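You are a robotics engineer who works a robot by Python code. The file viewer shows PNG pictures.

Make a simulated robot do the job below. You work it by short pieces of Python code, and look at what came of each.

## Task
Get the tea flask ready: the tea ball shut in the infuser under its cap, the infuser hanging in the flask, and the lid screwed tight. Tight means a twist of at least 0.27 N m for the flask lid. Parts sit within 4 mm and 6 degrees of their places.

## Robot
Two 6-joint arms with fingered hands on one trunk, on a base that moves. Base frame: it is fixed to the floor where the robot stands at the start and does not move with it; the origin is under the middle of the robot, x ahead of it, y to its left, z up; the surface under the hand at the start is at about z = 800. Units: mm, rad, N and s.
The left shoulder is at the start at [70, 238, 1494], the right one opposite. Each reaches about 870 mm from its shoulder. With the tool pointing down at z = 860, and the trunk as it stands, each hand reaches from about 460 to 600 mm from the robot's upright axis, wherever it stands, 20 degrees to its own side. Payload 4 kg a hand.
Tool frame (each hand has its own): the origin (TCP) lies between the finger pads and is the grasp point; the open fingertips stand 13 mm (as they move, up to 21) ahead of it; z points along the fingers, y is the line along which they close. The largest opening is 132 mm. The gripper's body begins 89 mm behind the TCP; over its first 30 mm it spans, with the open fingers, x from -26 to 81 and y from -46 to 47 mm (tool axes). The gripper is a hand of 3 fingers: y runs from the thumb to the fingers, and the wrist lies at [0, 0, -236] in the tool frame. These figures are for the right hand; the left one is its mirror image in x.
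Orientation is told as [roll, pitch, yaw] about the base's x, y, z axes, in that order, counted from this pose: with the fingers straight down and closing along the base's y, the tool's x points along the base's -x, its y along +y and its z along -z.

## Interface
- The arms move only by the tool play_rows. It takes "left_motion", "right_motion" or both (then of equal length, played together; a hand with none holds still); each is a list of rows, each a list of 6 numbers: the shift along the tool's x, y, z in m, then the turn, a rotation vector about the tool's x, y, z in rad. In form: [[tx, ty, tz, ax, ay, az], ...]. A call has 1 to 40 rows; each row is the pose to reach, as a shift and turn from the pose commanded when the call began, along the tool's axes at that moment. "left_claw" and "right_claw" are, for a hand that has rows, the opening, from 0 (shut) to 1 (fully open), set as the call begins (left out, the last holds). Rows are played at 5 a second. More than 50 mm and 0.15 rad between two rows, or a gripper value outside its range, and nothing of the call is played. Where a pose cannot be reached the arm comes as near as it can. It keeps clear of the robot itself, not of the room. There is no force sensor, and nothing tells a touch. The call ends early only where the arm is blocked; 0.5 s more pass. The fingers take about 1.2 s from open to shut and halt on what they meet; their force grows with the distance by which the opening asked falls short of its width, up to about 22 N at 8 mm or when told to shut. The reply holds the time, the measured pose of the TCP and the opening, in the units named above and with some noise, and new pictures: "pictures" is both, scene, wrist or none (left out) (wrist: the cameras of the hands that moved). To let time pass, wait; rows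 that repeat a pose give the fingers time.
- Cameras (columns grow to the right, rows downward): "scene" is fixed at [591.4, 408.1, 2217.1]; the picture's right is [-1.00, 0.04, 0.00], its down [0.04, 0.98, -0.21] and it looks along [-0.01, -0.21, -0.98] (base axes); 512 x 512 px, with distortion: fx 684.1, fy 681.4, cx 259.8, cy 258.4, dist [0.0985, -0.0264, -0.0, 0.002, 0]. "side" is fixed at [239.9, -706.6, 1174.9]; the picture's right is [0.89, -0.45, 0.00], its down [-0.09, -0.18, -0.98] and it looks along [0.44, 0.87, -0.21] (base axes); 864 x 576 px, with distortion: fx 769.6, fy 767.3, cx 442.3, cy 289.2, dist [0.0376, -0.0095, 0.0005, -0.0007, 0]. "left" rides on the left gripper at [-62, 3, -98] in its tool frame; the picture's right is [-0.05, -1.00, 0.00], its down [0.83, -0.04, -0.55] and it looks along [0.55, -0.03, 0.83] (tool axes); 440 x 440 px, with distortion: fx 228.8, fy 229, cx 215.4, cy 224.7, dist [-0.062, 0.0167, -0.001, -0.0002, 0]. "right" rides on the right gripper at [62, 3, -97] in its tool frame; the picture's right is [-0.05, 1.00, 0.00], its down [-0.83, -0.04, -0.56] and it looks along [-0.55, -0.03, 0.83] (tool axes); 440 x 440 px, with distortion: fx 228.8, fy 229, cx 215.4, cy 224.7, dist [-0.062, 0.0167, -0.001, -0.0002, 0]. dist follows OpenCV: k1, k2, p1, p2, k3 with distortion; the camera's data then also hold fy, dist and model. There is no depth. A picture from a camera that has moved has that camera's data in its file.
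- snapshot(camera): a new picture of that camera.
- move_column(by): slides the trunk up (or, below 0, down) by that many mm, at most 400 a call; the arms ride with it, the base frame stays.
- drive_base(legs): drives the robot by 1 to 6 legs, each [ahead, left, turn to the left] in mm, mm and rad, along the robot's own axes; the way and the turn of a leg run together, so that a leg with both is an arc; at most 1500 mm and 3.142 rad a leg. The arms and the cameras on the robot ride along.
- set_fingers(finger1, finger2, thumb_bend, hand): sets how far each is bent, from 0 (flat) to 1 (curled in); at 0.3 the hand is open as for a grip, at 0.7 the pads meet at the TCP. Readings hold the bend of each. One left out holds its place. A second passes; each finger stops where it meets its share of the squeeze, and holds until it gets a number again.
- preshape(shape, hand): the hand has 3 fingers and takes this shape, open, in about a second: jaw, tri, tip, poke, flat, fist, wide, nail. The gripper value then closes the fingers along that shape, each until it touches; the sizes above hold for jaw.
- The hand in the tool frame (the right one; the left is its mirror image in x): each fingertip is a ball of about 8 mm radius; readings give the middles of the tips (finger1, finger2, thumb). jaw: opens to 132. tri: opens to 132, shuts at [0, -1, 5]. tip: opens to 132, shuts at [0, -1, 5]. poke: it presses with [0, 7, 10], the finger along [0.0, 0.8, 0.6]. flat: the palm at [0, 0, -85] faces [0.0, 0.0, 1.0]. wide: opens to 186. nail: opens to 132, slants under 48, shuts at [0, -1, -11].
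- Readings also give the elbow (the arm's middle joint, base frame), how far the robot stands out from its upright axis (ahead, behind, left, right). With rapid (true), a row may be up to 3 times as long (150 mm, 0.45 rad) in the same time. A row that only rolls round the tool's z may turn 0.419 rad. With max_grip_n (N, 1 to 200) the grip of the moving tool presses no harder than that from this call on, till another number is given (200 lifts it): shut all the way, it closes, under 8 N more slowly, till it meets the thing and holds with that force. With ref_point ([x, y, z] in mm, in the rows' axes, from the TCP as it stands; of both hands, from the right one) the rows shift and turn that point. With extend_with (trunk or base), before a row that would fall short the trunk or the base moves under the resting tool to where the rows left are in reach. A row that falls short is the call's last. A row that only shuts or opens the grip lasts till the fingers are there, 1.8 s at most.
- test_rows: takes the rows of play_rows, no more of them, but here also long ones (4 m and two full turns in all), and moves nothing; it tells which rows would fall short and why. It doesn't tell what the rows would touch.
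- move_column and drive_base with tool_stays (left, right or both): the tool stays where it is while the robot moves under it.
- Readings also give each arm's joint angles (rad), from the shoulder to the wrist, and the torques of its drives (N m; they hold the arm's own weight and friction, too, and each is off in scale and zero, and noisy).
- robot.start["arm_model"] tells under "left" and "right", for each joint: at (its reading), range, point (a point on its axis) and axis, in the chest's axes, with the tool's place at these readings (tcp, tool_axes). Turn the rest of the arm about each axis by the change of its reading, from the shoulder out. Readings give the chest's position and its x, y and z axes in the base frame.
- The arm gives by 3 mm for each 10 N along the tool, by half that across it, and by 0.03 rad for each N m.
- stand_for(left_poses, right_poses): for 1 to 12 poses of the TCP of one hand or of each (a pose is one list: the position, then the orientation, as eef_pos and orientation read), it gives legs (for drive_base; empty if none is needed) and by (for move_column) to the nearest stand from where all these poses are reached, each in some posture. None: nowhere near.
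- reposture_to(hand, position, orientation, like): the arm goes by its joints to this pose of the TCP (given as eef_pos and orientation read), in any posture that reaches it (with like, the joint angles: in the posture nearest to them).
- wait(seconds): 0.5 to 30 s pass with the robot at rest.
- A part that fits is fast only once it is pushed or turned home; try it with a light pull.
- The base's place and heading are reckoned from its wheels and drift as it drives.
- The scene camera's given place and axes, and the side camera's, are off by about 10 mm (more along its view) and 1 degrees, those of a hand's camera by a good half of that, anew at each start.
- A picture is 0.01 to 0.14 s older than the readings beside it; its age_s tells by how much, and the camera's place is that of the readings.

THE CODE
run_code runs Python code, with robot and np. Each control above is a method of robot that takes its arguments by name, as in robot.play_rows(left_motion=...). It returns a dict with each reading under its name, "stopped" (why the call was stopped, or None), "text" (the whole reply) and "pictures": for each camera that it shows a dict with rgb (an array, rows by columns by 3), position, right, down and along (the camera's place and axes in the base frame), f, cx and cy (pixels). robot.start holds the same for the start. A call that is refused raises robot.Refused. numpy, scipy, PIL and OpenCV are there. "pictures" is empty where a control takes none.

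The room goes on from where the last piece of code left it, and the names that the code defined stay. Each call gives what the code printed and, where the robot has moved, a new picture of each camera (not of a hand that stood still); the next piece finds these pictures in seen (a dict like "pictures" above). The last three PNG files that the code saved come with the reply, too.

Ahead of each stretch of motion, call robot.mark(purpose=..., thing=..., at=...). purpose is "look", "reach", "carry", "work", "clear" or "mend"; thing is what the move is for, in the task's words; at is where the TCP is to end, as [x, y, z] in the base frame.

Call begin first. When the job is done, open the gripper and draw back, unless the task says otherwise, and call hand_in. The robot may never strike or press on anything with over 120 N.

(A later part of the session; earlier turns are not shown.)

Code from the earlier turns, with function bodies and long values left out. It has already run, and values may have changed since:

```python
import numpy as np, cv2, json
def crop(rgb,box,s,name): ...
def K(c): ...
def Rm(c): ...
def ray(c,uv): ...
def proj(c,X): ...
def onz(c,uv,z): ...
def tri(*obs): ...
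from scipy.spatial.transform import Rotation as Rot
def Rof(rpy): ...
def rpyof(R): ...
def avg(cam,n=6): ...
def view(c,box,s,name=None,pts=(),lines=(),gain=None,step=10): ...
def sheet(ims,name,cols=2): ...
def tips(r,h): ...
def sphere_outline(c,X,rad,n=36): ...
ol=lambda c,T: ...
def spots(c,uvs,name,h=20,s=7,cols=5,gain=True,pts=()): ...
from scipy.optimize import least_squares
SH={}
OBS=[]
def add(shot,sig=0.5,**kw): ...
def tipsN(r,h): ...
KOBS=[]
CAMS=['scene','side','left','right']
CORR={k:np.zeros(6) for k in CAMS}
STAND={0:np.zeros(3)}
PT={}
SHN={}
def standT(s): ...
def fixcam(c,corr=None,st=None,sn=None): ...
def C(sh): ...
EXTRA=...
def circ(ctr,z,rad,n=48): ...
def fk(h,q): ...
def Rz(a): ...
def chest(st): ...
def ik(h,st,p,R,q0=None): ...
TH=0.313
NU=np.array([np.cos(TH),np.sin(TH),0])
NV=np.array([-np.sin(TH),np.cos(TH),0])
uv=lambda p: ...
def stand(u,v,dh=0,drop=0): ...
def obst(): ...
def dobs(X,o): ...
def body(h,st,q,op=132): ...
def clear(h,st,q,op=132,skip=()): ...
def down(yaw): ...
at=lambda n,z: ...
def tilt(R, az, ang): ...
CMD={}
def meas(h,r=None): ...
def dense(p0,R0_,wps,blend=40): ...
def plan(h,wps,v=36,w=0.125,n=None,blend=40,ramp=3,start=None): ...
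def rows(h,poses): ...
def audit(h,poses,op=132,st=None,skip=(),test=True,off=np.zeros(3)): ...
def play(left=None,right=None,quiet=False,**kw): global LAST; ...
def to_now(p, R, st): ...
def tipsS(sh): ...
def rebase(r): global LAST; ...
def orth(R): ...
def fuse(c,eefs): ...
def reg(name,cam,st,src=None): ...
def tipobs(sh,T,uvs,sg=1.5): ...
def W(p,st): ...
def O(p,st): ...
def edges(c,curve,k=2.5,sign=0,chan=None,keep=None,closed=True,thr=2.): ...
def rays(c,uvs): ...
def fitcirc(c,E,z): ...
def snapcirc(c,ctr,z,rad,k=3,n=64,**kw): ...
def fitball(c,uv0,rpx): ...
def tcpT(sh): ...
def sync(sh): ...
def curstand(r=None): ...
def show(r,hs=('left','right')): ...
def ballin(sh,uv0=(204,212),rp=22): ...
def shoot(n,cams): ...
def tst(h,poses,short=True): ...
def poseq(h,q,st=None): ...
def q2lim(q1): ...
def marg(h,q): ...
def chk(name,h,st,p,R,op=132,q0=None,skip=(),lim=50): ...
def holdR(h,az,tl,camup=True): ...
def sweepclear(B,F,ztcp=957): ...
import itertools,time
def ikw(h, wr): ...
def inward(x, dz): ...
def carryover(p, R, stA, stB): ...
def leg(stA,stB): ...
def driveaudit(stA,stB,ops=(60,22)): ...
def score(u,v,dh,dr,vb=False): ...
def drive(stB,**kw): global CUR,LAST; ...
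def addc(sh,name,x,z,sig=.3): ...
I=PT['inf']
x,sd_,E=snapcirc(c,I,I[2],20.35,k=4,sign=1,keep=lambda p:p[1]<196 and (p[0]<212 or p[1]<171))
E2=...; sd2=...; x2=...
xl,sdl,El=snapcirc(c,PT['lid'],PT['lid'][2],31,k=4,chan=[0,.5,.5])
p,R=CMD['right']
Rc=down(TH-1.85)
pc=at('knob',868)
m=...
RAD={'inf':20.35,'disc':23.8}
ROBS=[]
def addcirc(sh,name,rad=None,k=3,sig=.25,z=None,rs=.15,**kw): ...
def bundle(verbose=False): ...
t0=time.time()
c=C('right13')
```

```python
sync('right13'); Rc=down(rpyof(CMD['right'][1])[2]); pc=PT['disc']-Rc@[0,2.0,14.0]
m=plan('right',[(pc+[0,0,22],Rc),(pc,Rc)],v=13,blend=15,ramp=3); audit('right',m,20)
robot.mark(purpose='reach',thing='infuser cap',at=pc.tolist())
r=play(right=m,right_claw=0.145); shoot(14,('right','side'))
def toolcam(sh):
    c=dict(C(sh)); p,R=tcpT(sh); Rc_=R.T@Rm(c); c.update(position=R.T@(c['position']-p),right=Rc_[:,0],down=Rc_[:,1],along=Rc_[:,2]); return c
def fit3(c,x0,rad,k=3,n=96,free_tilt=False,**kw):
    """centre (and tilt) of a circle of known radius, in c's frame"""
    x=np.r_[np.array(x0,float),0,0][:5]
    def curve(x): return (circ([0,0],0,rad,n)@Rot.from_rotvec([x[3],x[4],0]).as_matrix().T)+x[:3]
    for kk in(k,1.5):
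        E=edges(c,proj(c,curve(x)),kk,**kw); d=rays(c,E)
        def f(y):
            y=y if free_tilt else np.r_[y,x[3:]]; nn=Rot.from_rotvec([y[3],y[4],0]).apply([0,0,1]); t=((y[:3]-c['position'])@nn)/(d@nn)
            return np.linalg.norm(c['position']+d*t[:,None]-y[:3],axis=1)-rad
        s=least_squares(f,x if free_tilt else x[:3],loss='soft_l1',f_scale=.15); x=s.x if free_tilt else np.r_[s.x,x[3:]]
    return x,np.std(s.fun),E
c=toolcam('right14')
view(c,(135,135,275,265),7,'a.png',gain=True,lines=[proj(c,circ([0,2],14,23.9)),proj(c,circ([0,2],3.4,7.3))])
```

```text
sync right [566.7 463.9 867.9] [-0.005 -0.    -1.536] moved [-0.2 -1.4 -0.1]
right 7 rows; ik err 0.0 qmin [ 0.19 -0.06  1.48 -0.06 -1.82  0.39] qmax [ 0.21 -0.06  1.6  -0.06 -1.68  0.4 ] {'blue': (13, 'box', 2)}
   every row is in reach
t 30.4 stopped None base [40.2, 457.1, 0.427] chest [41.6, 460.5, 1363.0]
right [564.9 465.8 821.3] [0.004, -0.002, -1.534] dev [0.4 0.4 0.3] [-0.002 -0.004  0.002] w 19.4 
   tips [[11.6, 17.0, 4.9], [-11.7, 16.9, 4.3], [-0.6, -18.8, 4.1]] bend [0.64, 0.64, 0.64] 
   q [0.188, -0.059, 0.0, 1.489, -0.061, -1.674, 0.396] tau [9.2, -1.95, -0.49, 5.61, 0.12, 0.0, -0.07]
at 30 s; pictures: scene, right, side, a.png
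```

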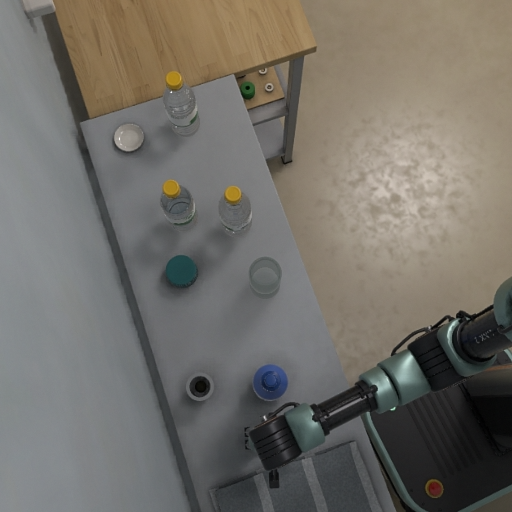

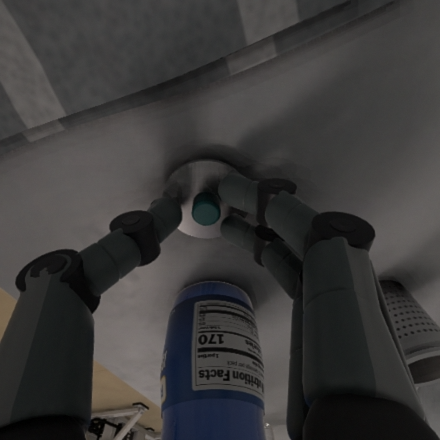

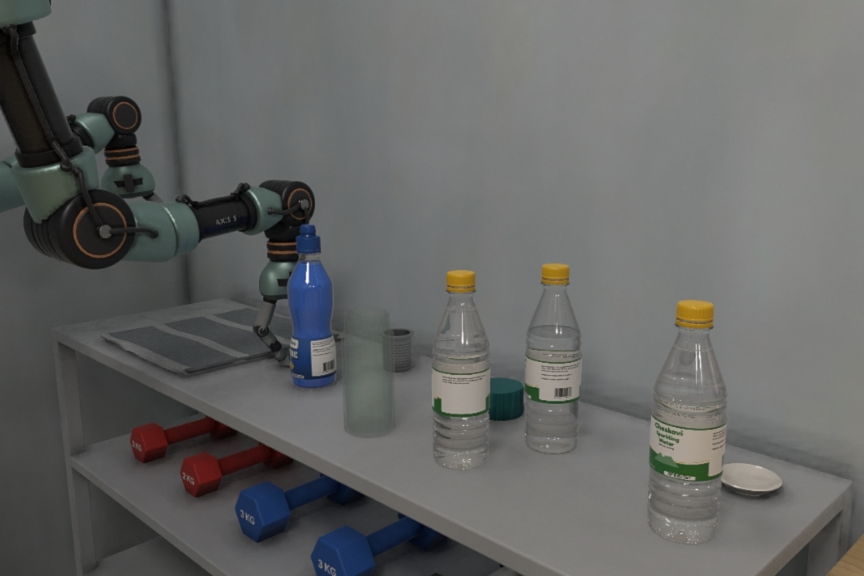

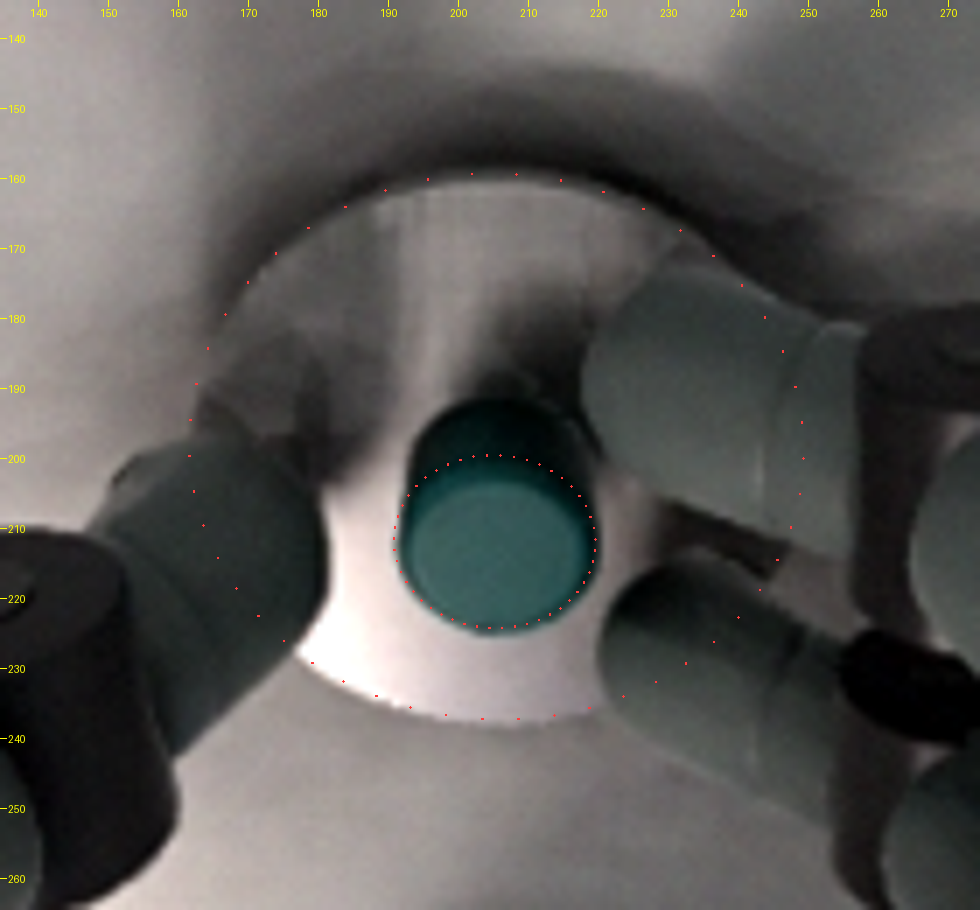

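```python
def keepdisc(p): return (p[1]<180 and p[0]<231) or (p[1]>228 and 181<p[0]<219)
x,s_,E=fit3(c,[0,2,14],23.88,sign=-1,keep=keepdisc); print(x.round(2),s_,len(E))
robot.mark(purpose='reach',thing='infuser cap',at=CMD['right'][0].tolist())
r=play(right=[CMD['right']],right_claw=0.0,max_grip_n=18); shoot(15,('right',))
c=toolcam('right15'); x,s_,E=fit3(c,x[:3],23.88,sign=-1,keep=keepdisc); print(x.round(2),s_,len(E))
view(c,(135,135,275,265),7,'a.png',gain=True,lines=[E])
```

```text
[-0.17  2.04 13.63  0.    0.  ] 0.23992768716437152 39
t 31.1 stopped None base [40.2, 457.1, 0.427] chest [41.7, 460.5, 1363.0]
right [565.1 466.2 821.6] [0.004, -0.002, -1.534] dev [0.6 0.8 0.6] [-0.002 -0.004  0.002] w 6.7 
   tips [[12.1, 12.1, 5.2], [-12.2, 12.9, 5.4], [0.6, -12.1, 3.6]] bend [0.68, 0.67, 0.68] 
   q [0.188, -0.059, 0.0, 1.491, -0.061, -1.674, 0.396] tau [9.1, -1.43, -0.51, 5.11, 0.06, -0.16, -0.1]
[ 0.4   2.99 12.65  0.    0.  ] 0.24242918780624167 30
at 31 s; pictures: scene, right, side, a.png
```

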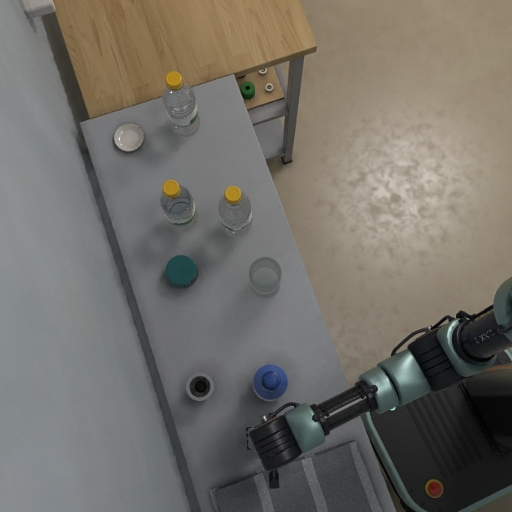

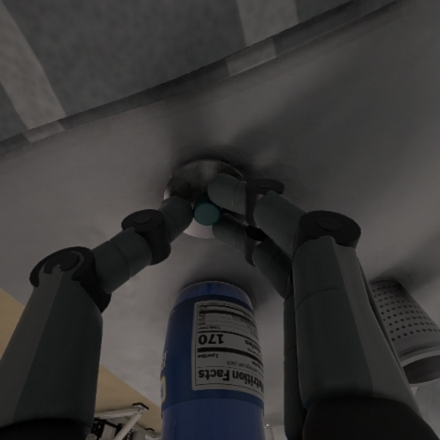

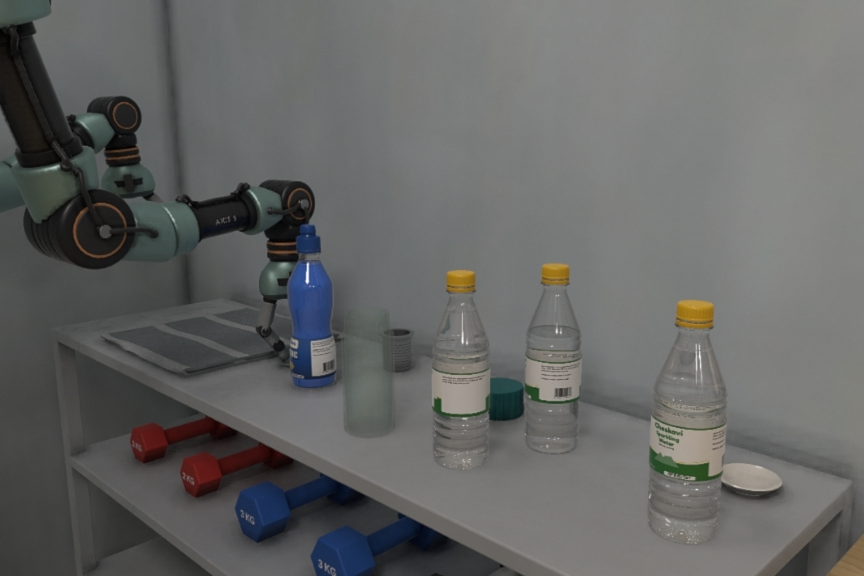

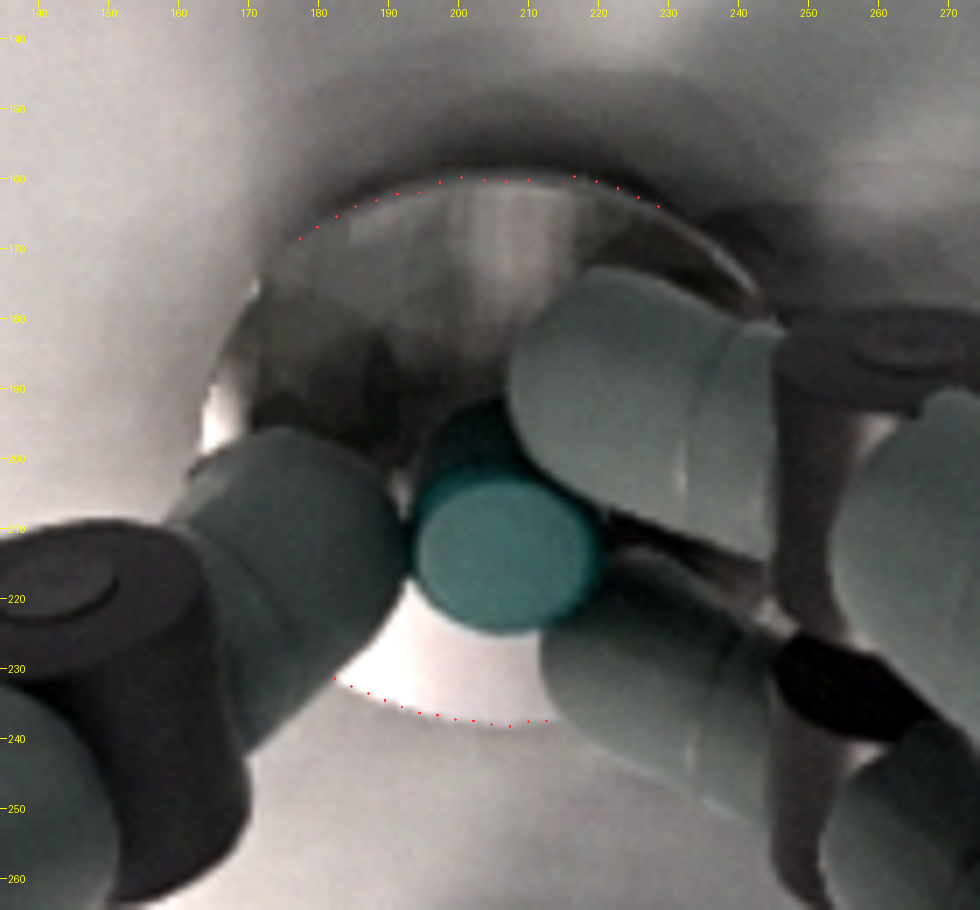

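```python
CAP=np.array([0.,2.8,13.3]); p,R=CMD['right']; ph=at('inf',893)-R@CAP
m=plan('right',[(p+[0,0,85]+6*NV,R),(768*NU+248*NV+[0,0,925],R),(ph+[0,0,14],R),(ph,R)],v=32,blend=[35,70,10]); audit('right',m,10)
robot.mark(purpose='carry',thing='infuser cap',at=(at('inf',861)-R@CAP).tolist())
r=play(right=m); shoot(16,('right','side'))
c=toolcam('right16'); s=C('side16'); p,R=tcpT('right16'); cw=C('right16'); I=PT['inf']
sheet([view(c,(135,115,275,255),6,gain=True,lines=[proj(c,circ(CAP,CAP[2],23.88)),proj(cw,circ(I,I[2],20.35)),proj(cw,circ(I,I[2],27.2))]),view(s,(365,275,435,345),12,gain=True,lines=[proj(s,circ(p+R@CAP,(p+R@CAP)[2],23.88))])],'a.png')
```

```text
right 12 rows; ik err 0.0 qmin [ 0.2  -0.08  1.23 -0.08 -1.92  0.3 ] qmax [ 0.52  0.27  1.65  0.24 -1.7   0.4 ] {'blue': (14, 'box', 0), 'wall': (21, 'finger', 10)}
   every row is in reach
t 33.9 stopped None base [40.2, 457.1, 0.427] chest [43.0, 461.5, 1363.3]
right [699.9 369.3 905.7] [0.003, 0.0, -1.534] dev [-1.2  0.2 -0.6] [ 0.    -0.003  0.002] w 5.4 
   tips [[12.2, 8.2, 3.3], [-12.5, 11.4, 5.0], [0.7, -8.4, 3.7]] bend [0.7, 0.68, 0.69] 
   q [0.504, 0.278, 0.0, 1.26, 0.246, -1.772, 0.305] tau [13.74, 3.12, -0.52, 5.85, -0.02, -0.04, -0.05]
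at 34 s; pictures: scene, right, side, a.png
```

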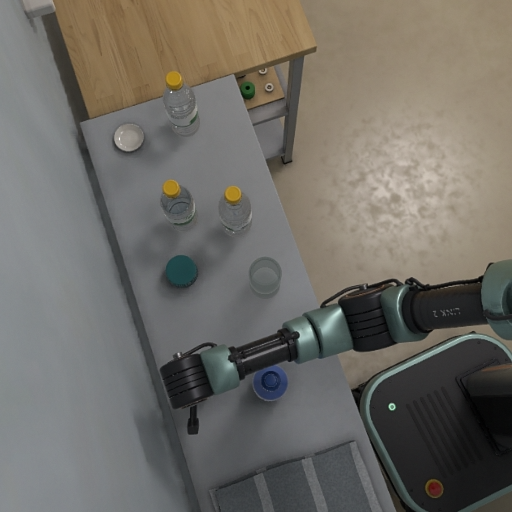

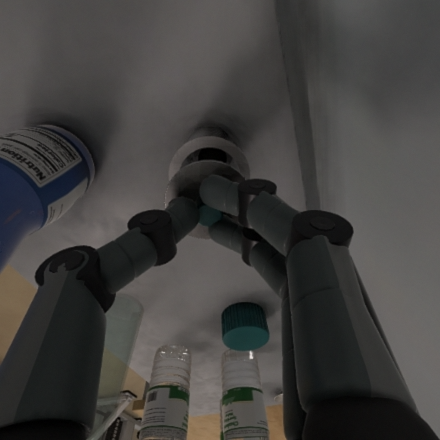

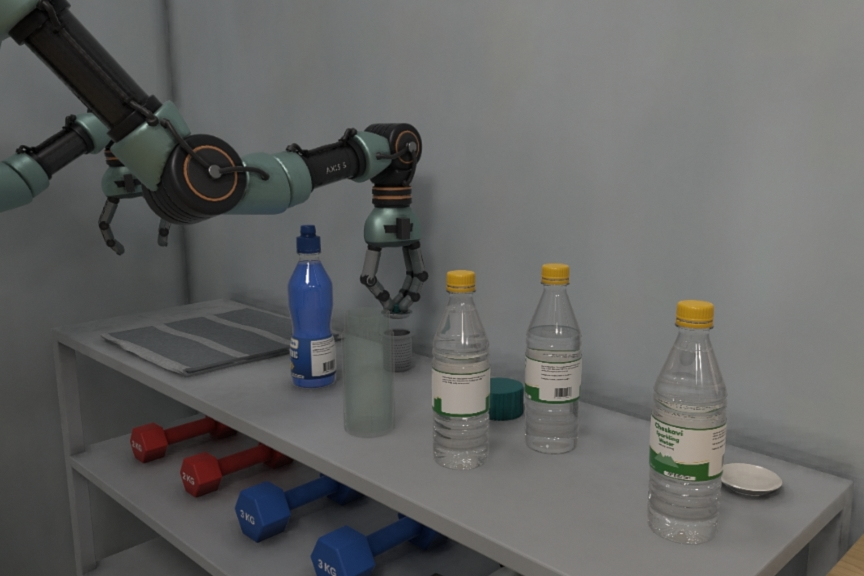

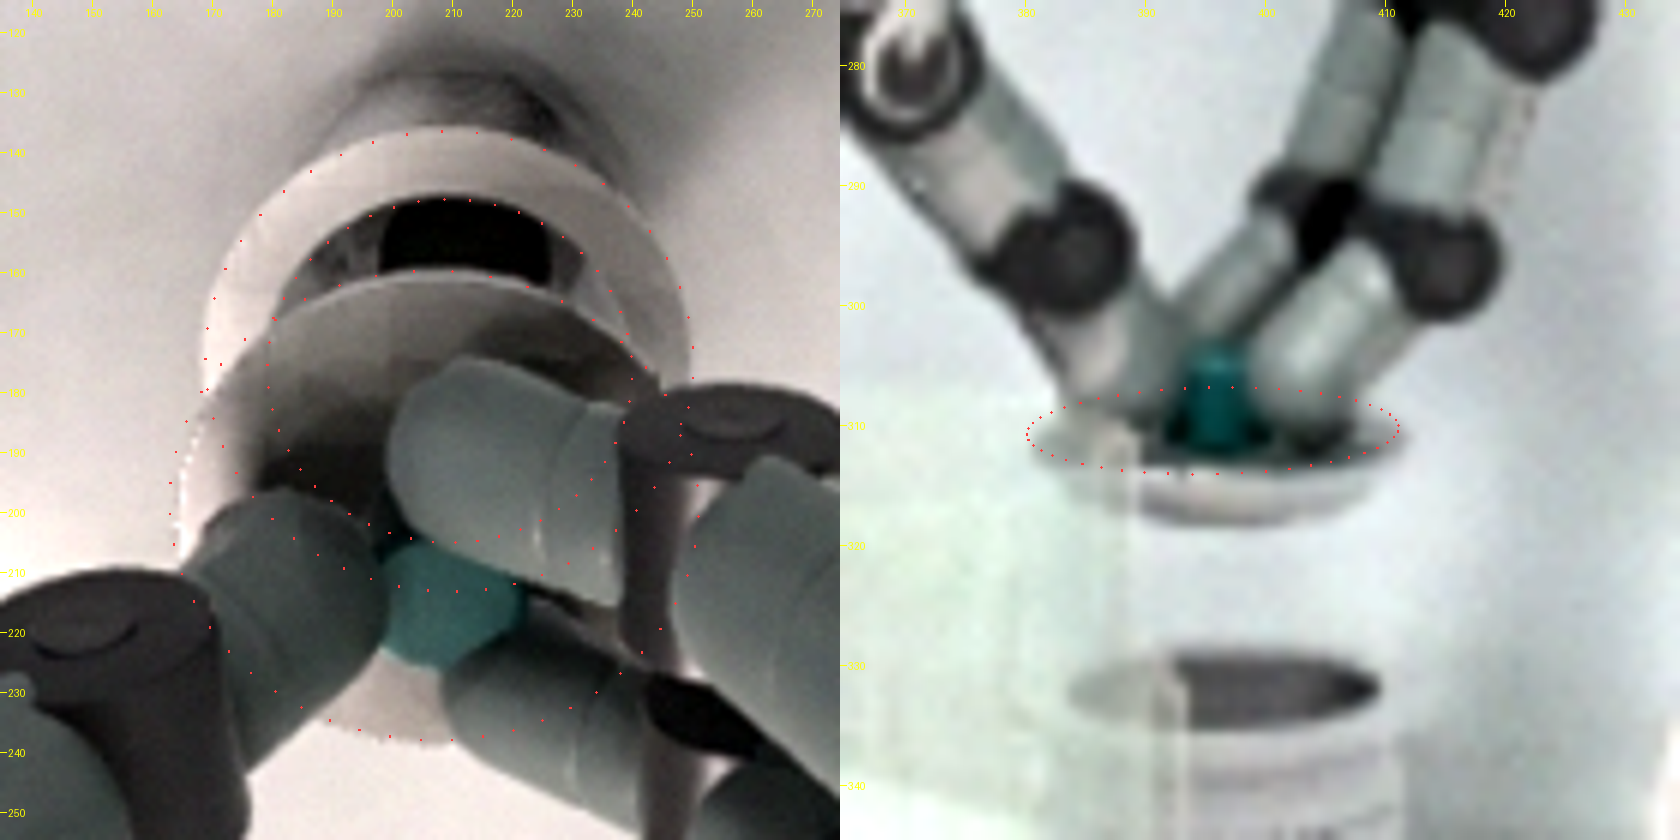

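```python
Ii=R.T@(I-p); print('prior',Ii.round(2))
xo,so,Eo=fit3(c,Ii,27.22,sign=0,keep=lambda q:q[1]<177); xi,si,Ei=fit3(c,Ii,20.355,sign=1,keep=lambda q:q[1]<166); print('outer',xo.round(2),so,len(Eo),'inner',xi.round(2),si,len(Ei))
for nm,E in(('outer',Eo),('inner',Ei)): print(nm,fitcirc(c,E,Ii[2]))
kd=lambda q:(q[1]<177 and q[0]<243) or (q[0]<175 and q[1]<205) or (q[1]>228 and 186<q[0]<209)
xc,sc_,Ec=fit3(c,[0,3.8,13.3],23.88,k=2,keep=kd); print('cap',xc.round(2),sc_,len(Ec),fitcirc(c,Ec,13.3))
view(c,(150,120,265,250),8,'a.png',gain=True,lines=[Eo,Ei,Ec])
```

```text
prior [-0.22  3.99 47.84]
outer [ 0.16  3.64 48.33  0.    0.  ] 0.14492045085715752 47 inner [ 0.07  3.62 48.57  0.    0.  ] 0.16430378599675693 32
outer (array([ 0.35990732,  3.66025725, 27.1292399 ]), np.float64(0.14442761151492584))
inner (array([ 0.48703679,  3.61214409, 20.1498486 ]), np.float64(0.15679606610129787))
cap [ 0.78  4.02 11.29  0.    0.  ] 0.1712231644750274 39 (array([-0.32417198,  3.92291539, 24.32618962]), np.float64(0.17363913561402203))
at 34 s; pictures: a.png
```

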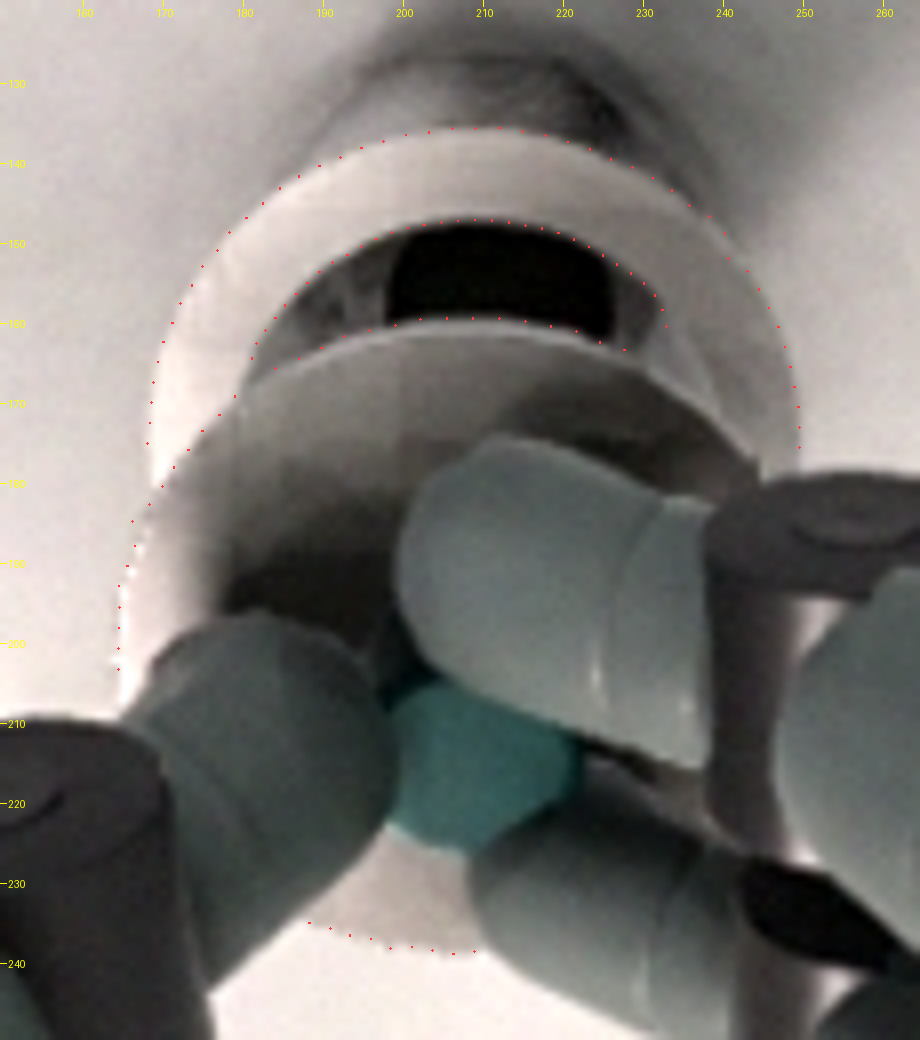

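```python
p,R=CMD['right']; zs=[5,12,19,24,27.5,30.5,33,35,36.5]
m=[(p+R@[.3*min(1,z/12),-.3*min(1,z/12),z],R) for z in zs]
robot.mark(purpose='work',thing='infuser cap',at=m[-1][0].tolist())
r=play(right=m); shoot(17,('right','side'))
def capcheck(n):
    c=toolcam('right%d'%n); s=C('side%d'%n); p,R=tcpT('right%d'%n); cw=C('right%d'%n); I=PT['inf']; print('tcp',p.round(1),'inf in tool',(R.T@(I-p)).round(1))
    sheet([view(c,(145,130,270,255),7,gain=True,lines=[proj(cw,circ(I,I[2],27.2)),proj(cw,circ(I,I[2]+2,23.9))]),view(s,(365,305,435,378),12,gain=True,lines=[proj(s,circ(I,I[2],27.2,24))])],'a.png')
capcheck(17)
```

```text
t 35.9 stopped None base [40.2, 457.1, 0.427] chest [41.2, 461.4, 1363.2]
right [700.9 369.7 873.2] [0.007, -0.002, -1.534] dev [0.1 0.3 3.4] [-0.002 -0.007  0.002] w 5.7 
   tips [[12.2, 8.2, 3.3], [-12.5, 11.4, 5.0], [0.7, -8.4, 3.7]] bend [0.7, 0.69, 0.69] 
   q [0.504, 0.26, 0.0, 1.161, 0.225, -1.669, 0.29] tau [11.95, 2.21, -0.5, 3.57, 0.0, 0.25, -0.09]
tcp [700.8 370.2 873.9] inf in tool [-1.1  2.9 15.5]
at 36 s; pictures: scene, right, side, a.png
```

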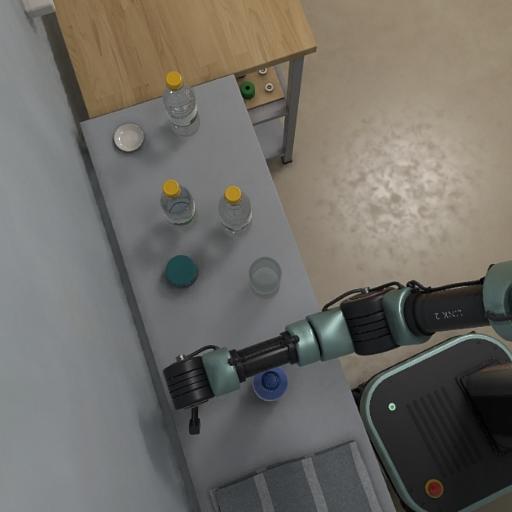

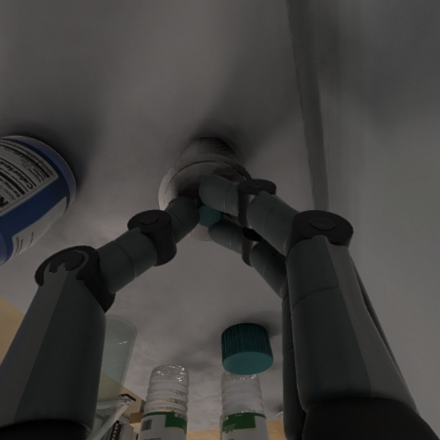

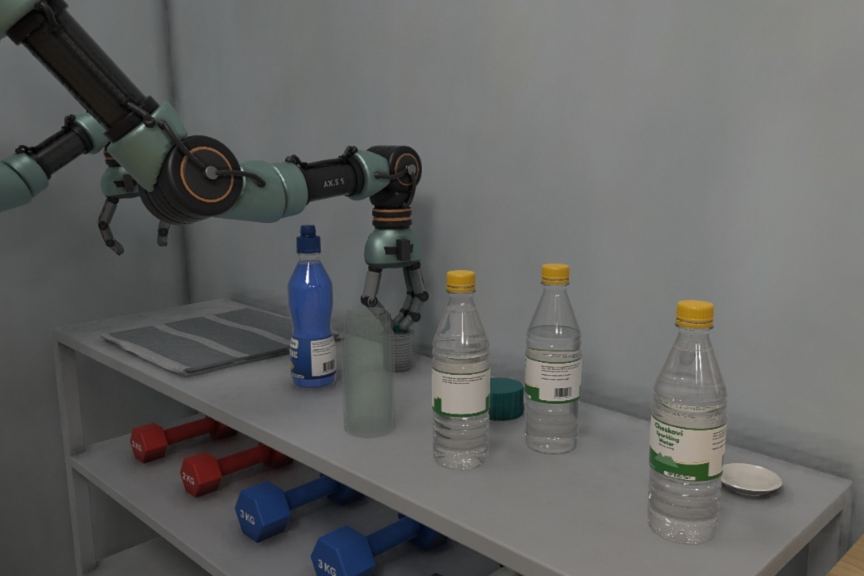

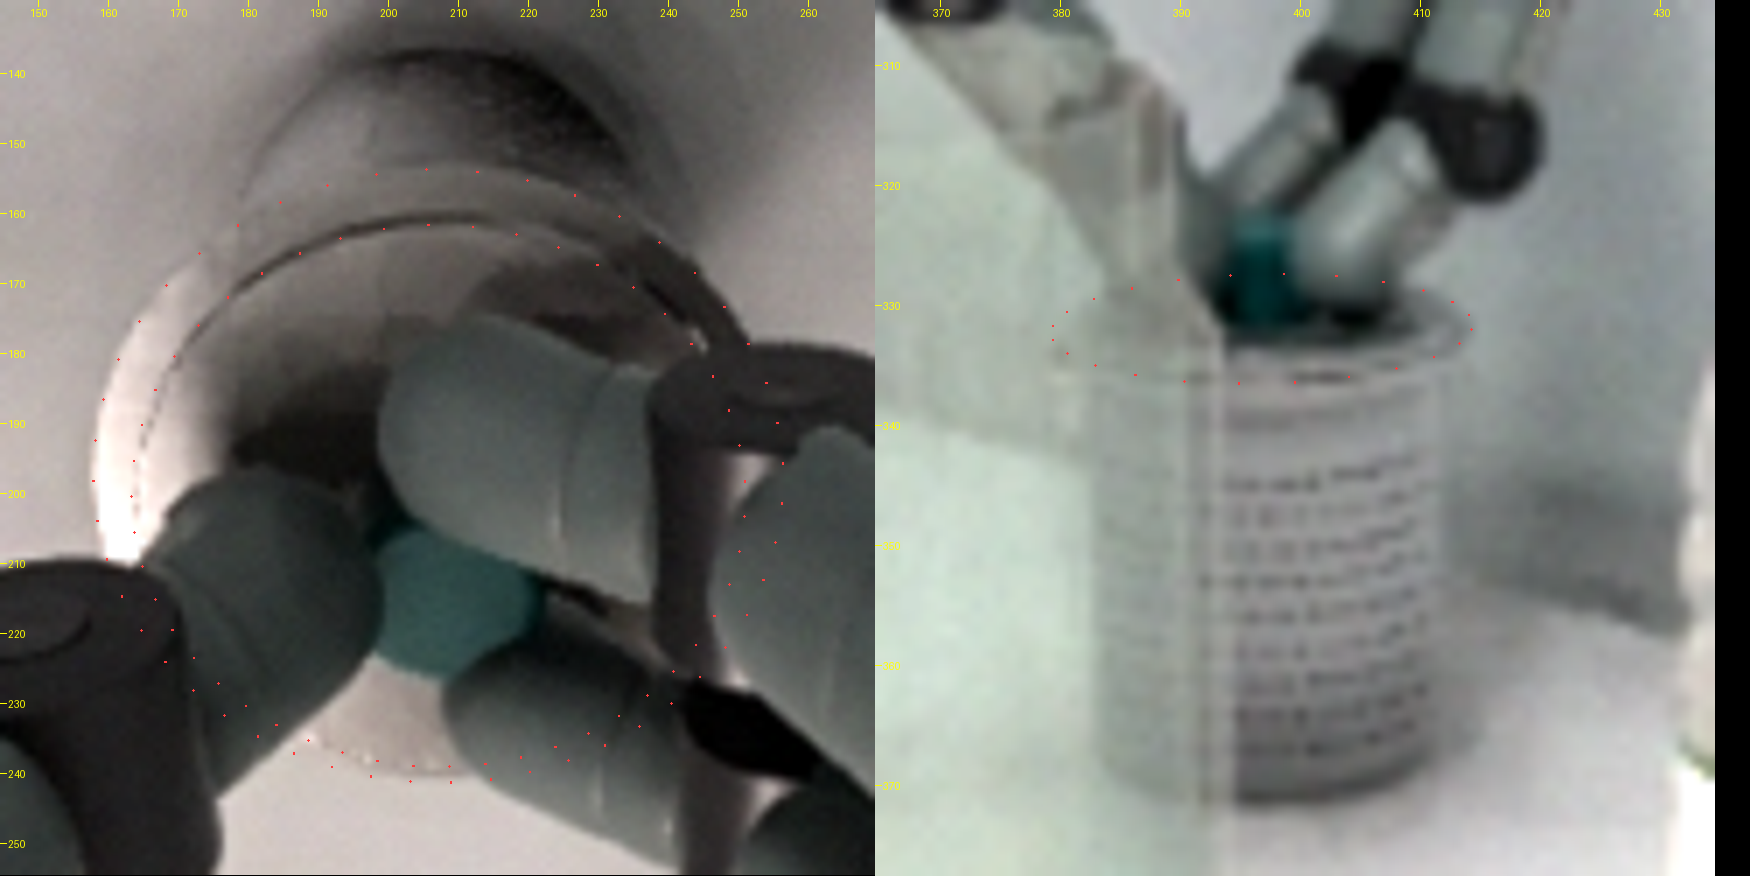

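```python
p,R=CMD['right']
robot.mark(purpose='work',thing='infuser cap',at=(p+[0,0,-2.5]).tolist())
r=play(right=[(p+[0,0,z],R) for z in(-1.3,-2.5)]); shoot(18,('right','side')); capcheck(18)
import shutil; shutil.copy('a.png','b.png')
robot.mark(purpose='carry',thing='infuser',at=(p+[0,0,15]).tolist())
r=play(right=[(p+[0,0,z],R) for z in(1,4,7,11,15)]); shoot(19,('right','side')); capcheck(19)
```

```text
t 36.4 stopped None base [40.1, 457.1, 0.427] chest [39.7, 461.1, 1364.5]
right [701.  369.9 873.1] [0.008, -0.004, -1.534] dev [0.2 0.5 5.8] [-0.004 -0.008  0.002] w 6.0 
   tips [[12.2, 8.2, 3.3], [-12.5, 11.4, 5.0], [0.7, -8.4, 3.7]] bend [0.7, 0.69, 0.69] 
   q [0.506, 0.258, 0.0, 1.155, 0.222, -1.663, 0.288] tau [9.0, 1.3, -0.47, 2.87, 0.16, 0.41, -0.03]
tcp [701. 370. 874.] inf in tool [-0.8  2.7 15.7]
t 37.8 stopped None base [40.2, 457.1, 0.427] chest [43.4, 461.0, 1363.9]
right [700.2 370.4 885.1] [0.004, 0.0, -1.534] dev [-0.6  1.   0.3] [ 0.    -0.004  0.002] w 6.0 
   tips [[12.2, 8.2, 3.3], [-12.5, 11.4, 5.0], [0.7, -8.4, 3.7]] bend [0.7, 0.69, 0.69] 
   q [0.501, 0.267, 0.0, 1.201, 0.234, -1.707, 0.295] tau [14.49, 3.67, -0.46, 5.84, 0.04, -0.14, -0.07]
tcp [700.2 370.4 885.5] inf in tool [-1.3  3.5 27.2]
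at 38 s; pictures: scene, right, side, b.png, a.png
```

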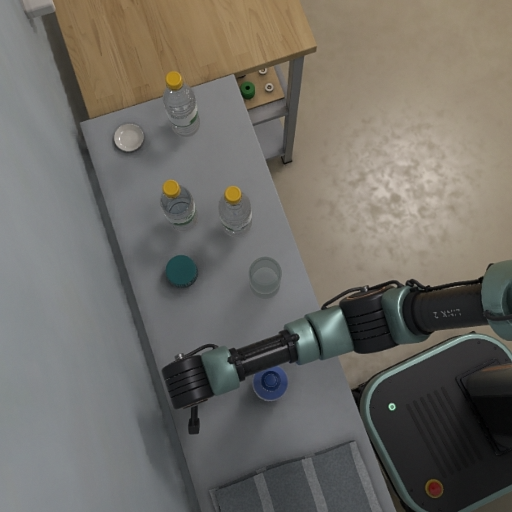

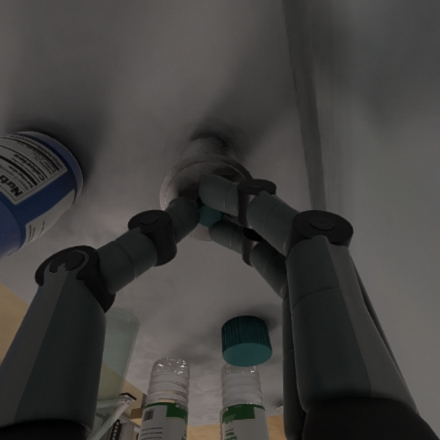

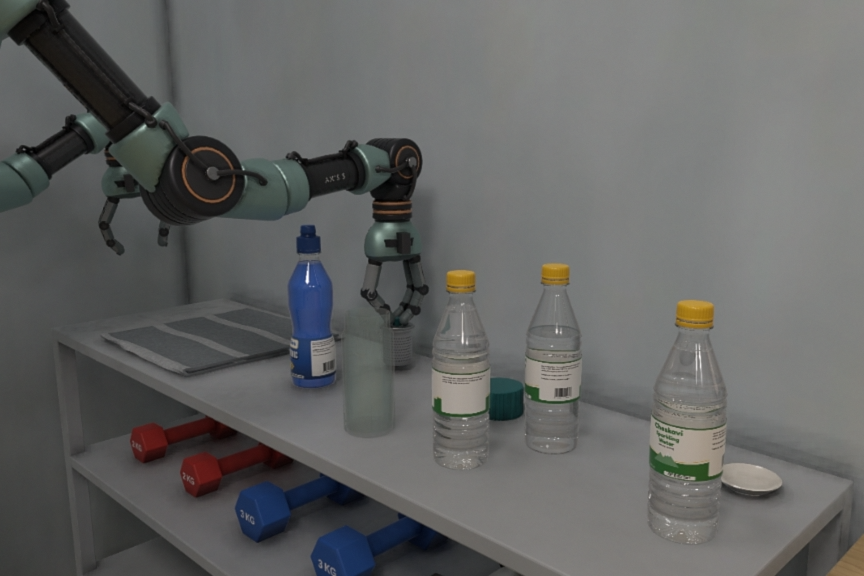

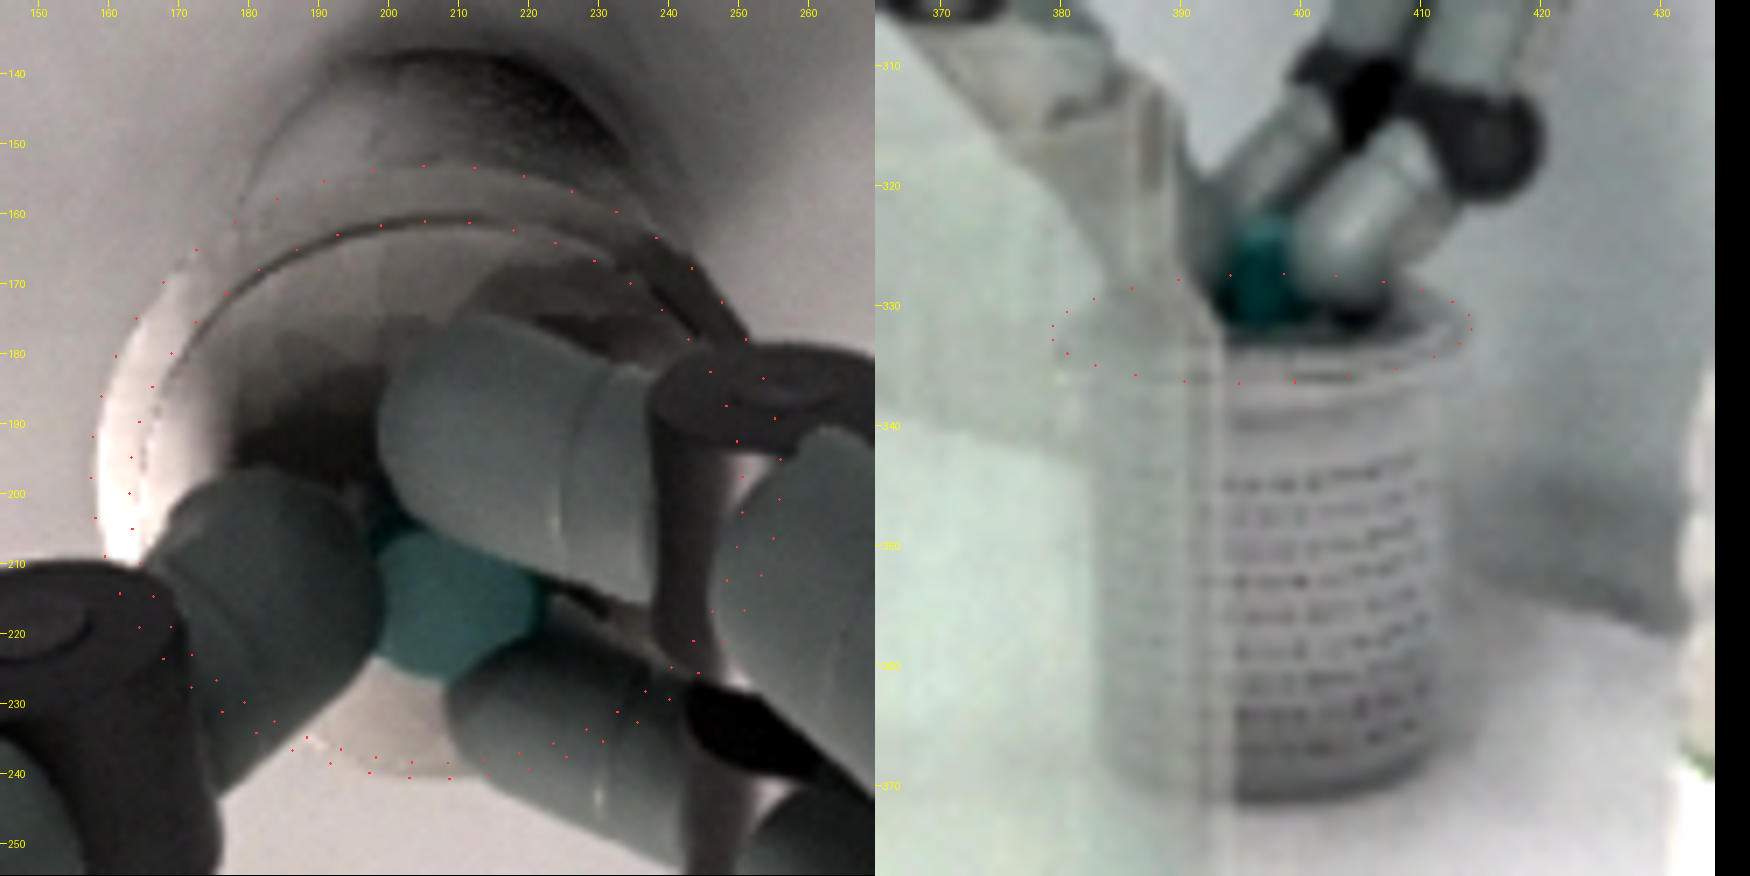

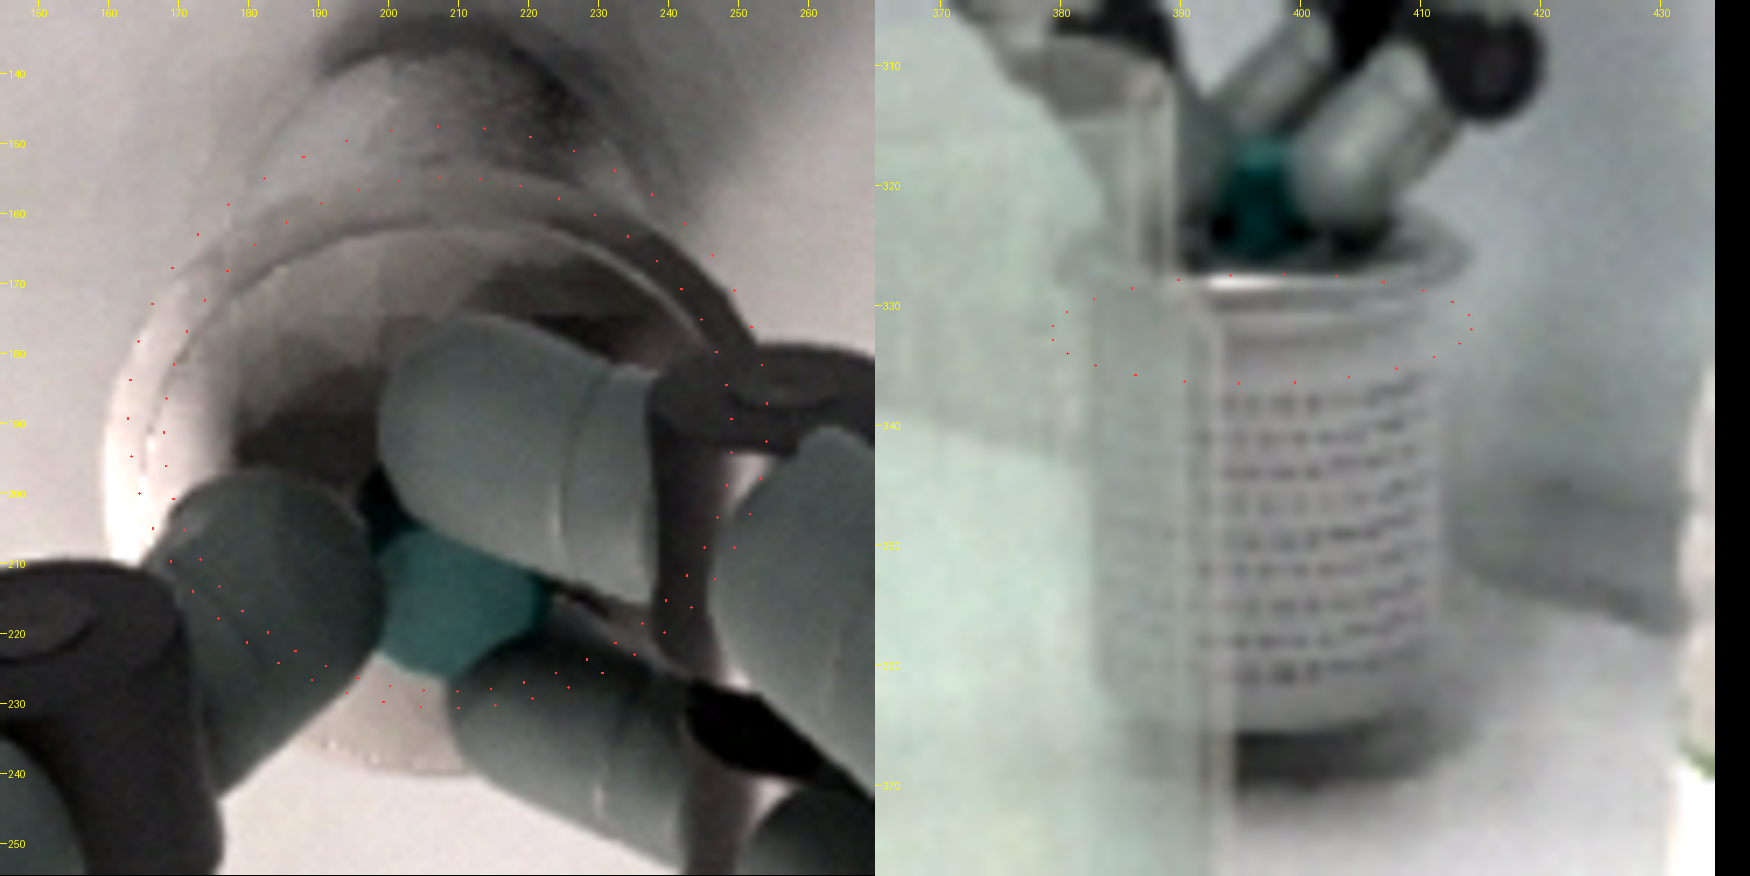

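```python
TASKS=[('ftop',965),('ftop',1045),('lid',825),('lid',1010)]
res=[score(u,v,dh,dr) for u,v,dh,dr in itertools.product((165,190),(300,330,360,390),(-.06,0,.06),(90,130))]
res.sort(key=lambda x:-x[0])
for x in res[:10]: print([float(a) for a in x])
F=PT['ftop']; ims=[]
for sh,h_,s_ in(('left1',36,9),('scene13',24,13),('side13',36,9),('left0',50,6)):
    c=C(sh); u,v=proj(c,F); 
    if sh=='left0': u=390
    ims.append(view(c,(u-h_,v-h_,u+h_,v+h_),s_,gain=True,lines=[proj(c,circ(F,F[2],27.2,32)),proj(c,circ(F,F[2],24.3,32))]))
sheet(ims,'a.png')
```

```text
[1.0, 165.0, 360.0, 0.06, 130.0, 0.0, 0.73, 0.56, 0.09, 0.98]
[1.0, 190.0, 330.0, 0.06, 90.0, 0.0, 0.65, 0.7, 0.11, 0.88]
[1.0, 190.0, 360.0, 0.06, 90.0, 0.0, 0.71, 0.54, 0.18, 1.08]
[1.0, 190.0, 360.0, 0.06, 130.0, 0.0, 0.72, 0.81, 0.09, 1.22]
[1.0, 190.0, 390.0, 0.0, 130.0, 0.0, 0.72, 0.54, 0.11, 1.02]
[0.61, 190.0, 330.0, 0.06, 130.0, 0.0, 0.67, 0.91, 0.05, 0.98]
[0.4, 190.0, 360.0, 0.0, 90.0, 0.0, 0.67, 0.3, 0.05, 0.8]
[0.25, 165.0, 330.0, 0.06, 90.0, 0.0, 0.68, 0.3, 0.02, 0.76]
[-0.0, 165.0, 300.0, 0.06, 90.0, 8.4, 0.61, 0.54, -0.0, 0.68]
[-0.0, 165.0, 300.0, 0.06, 130.0, 14.1, 0.62, 0.81, -0.0, 0.8]
at 38 s; pictures: a.png
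```

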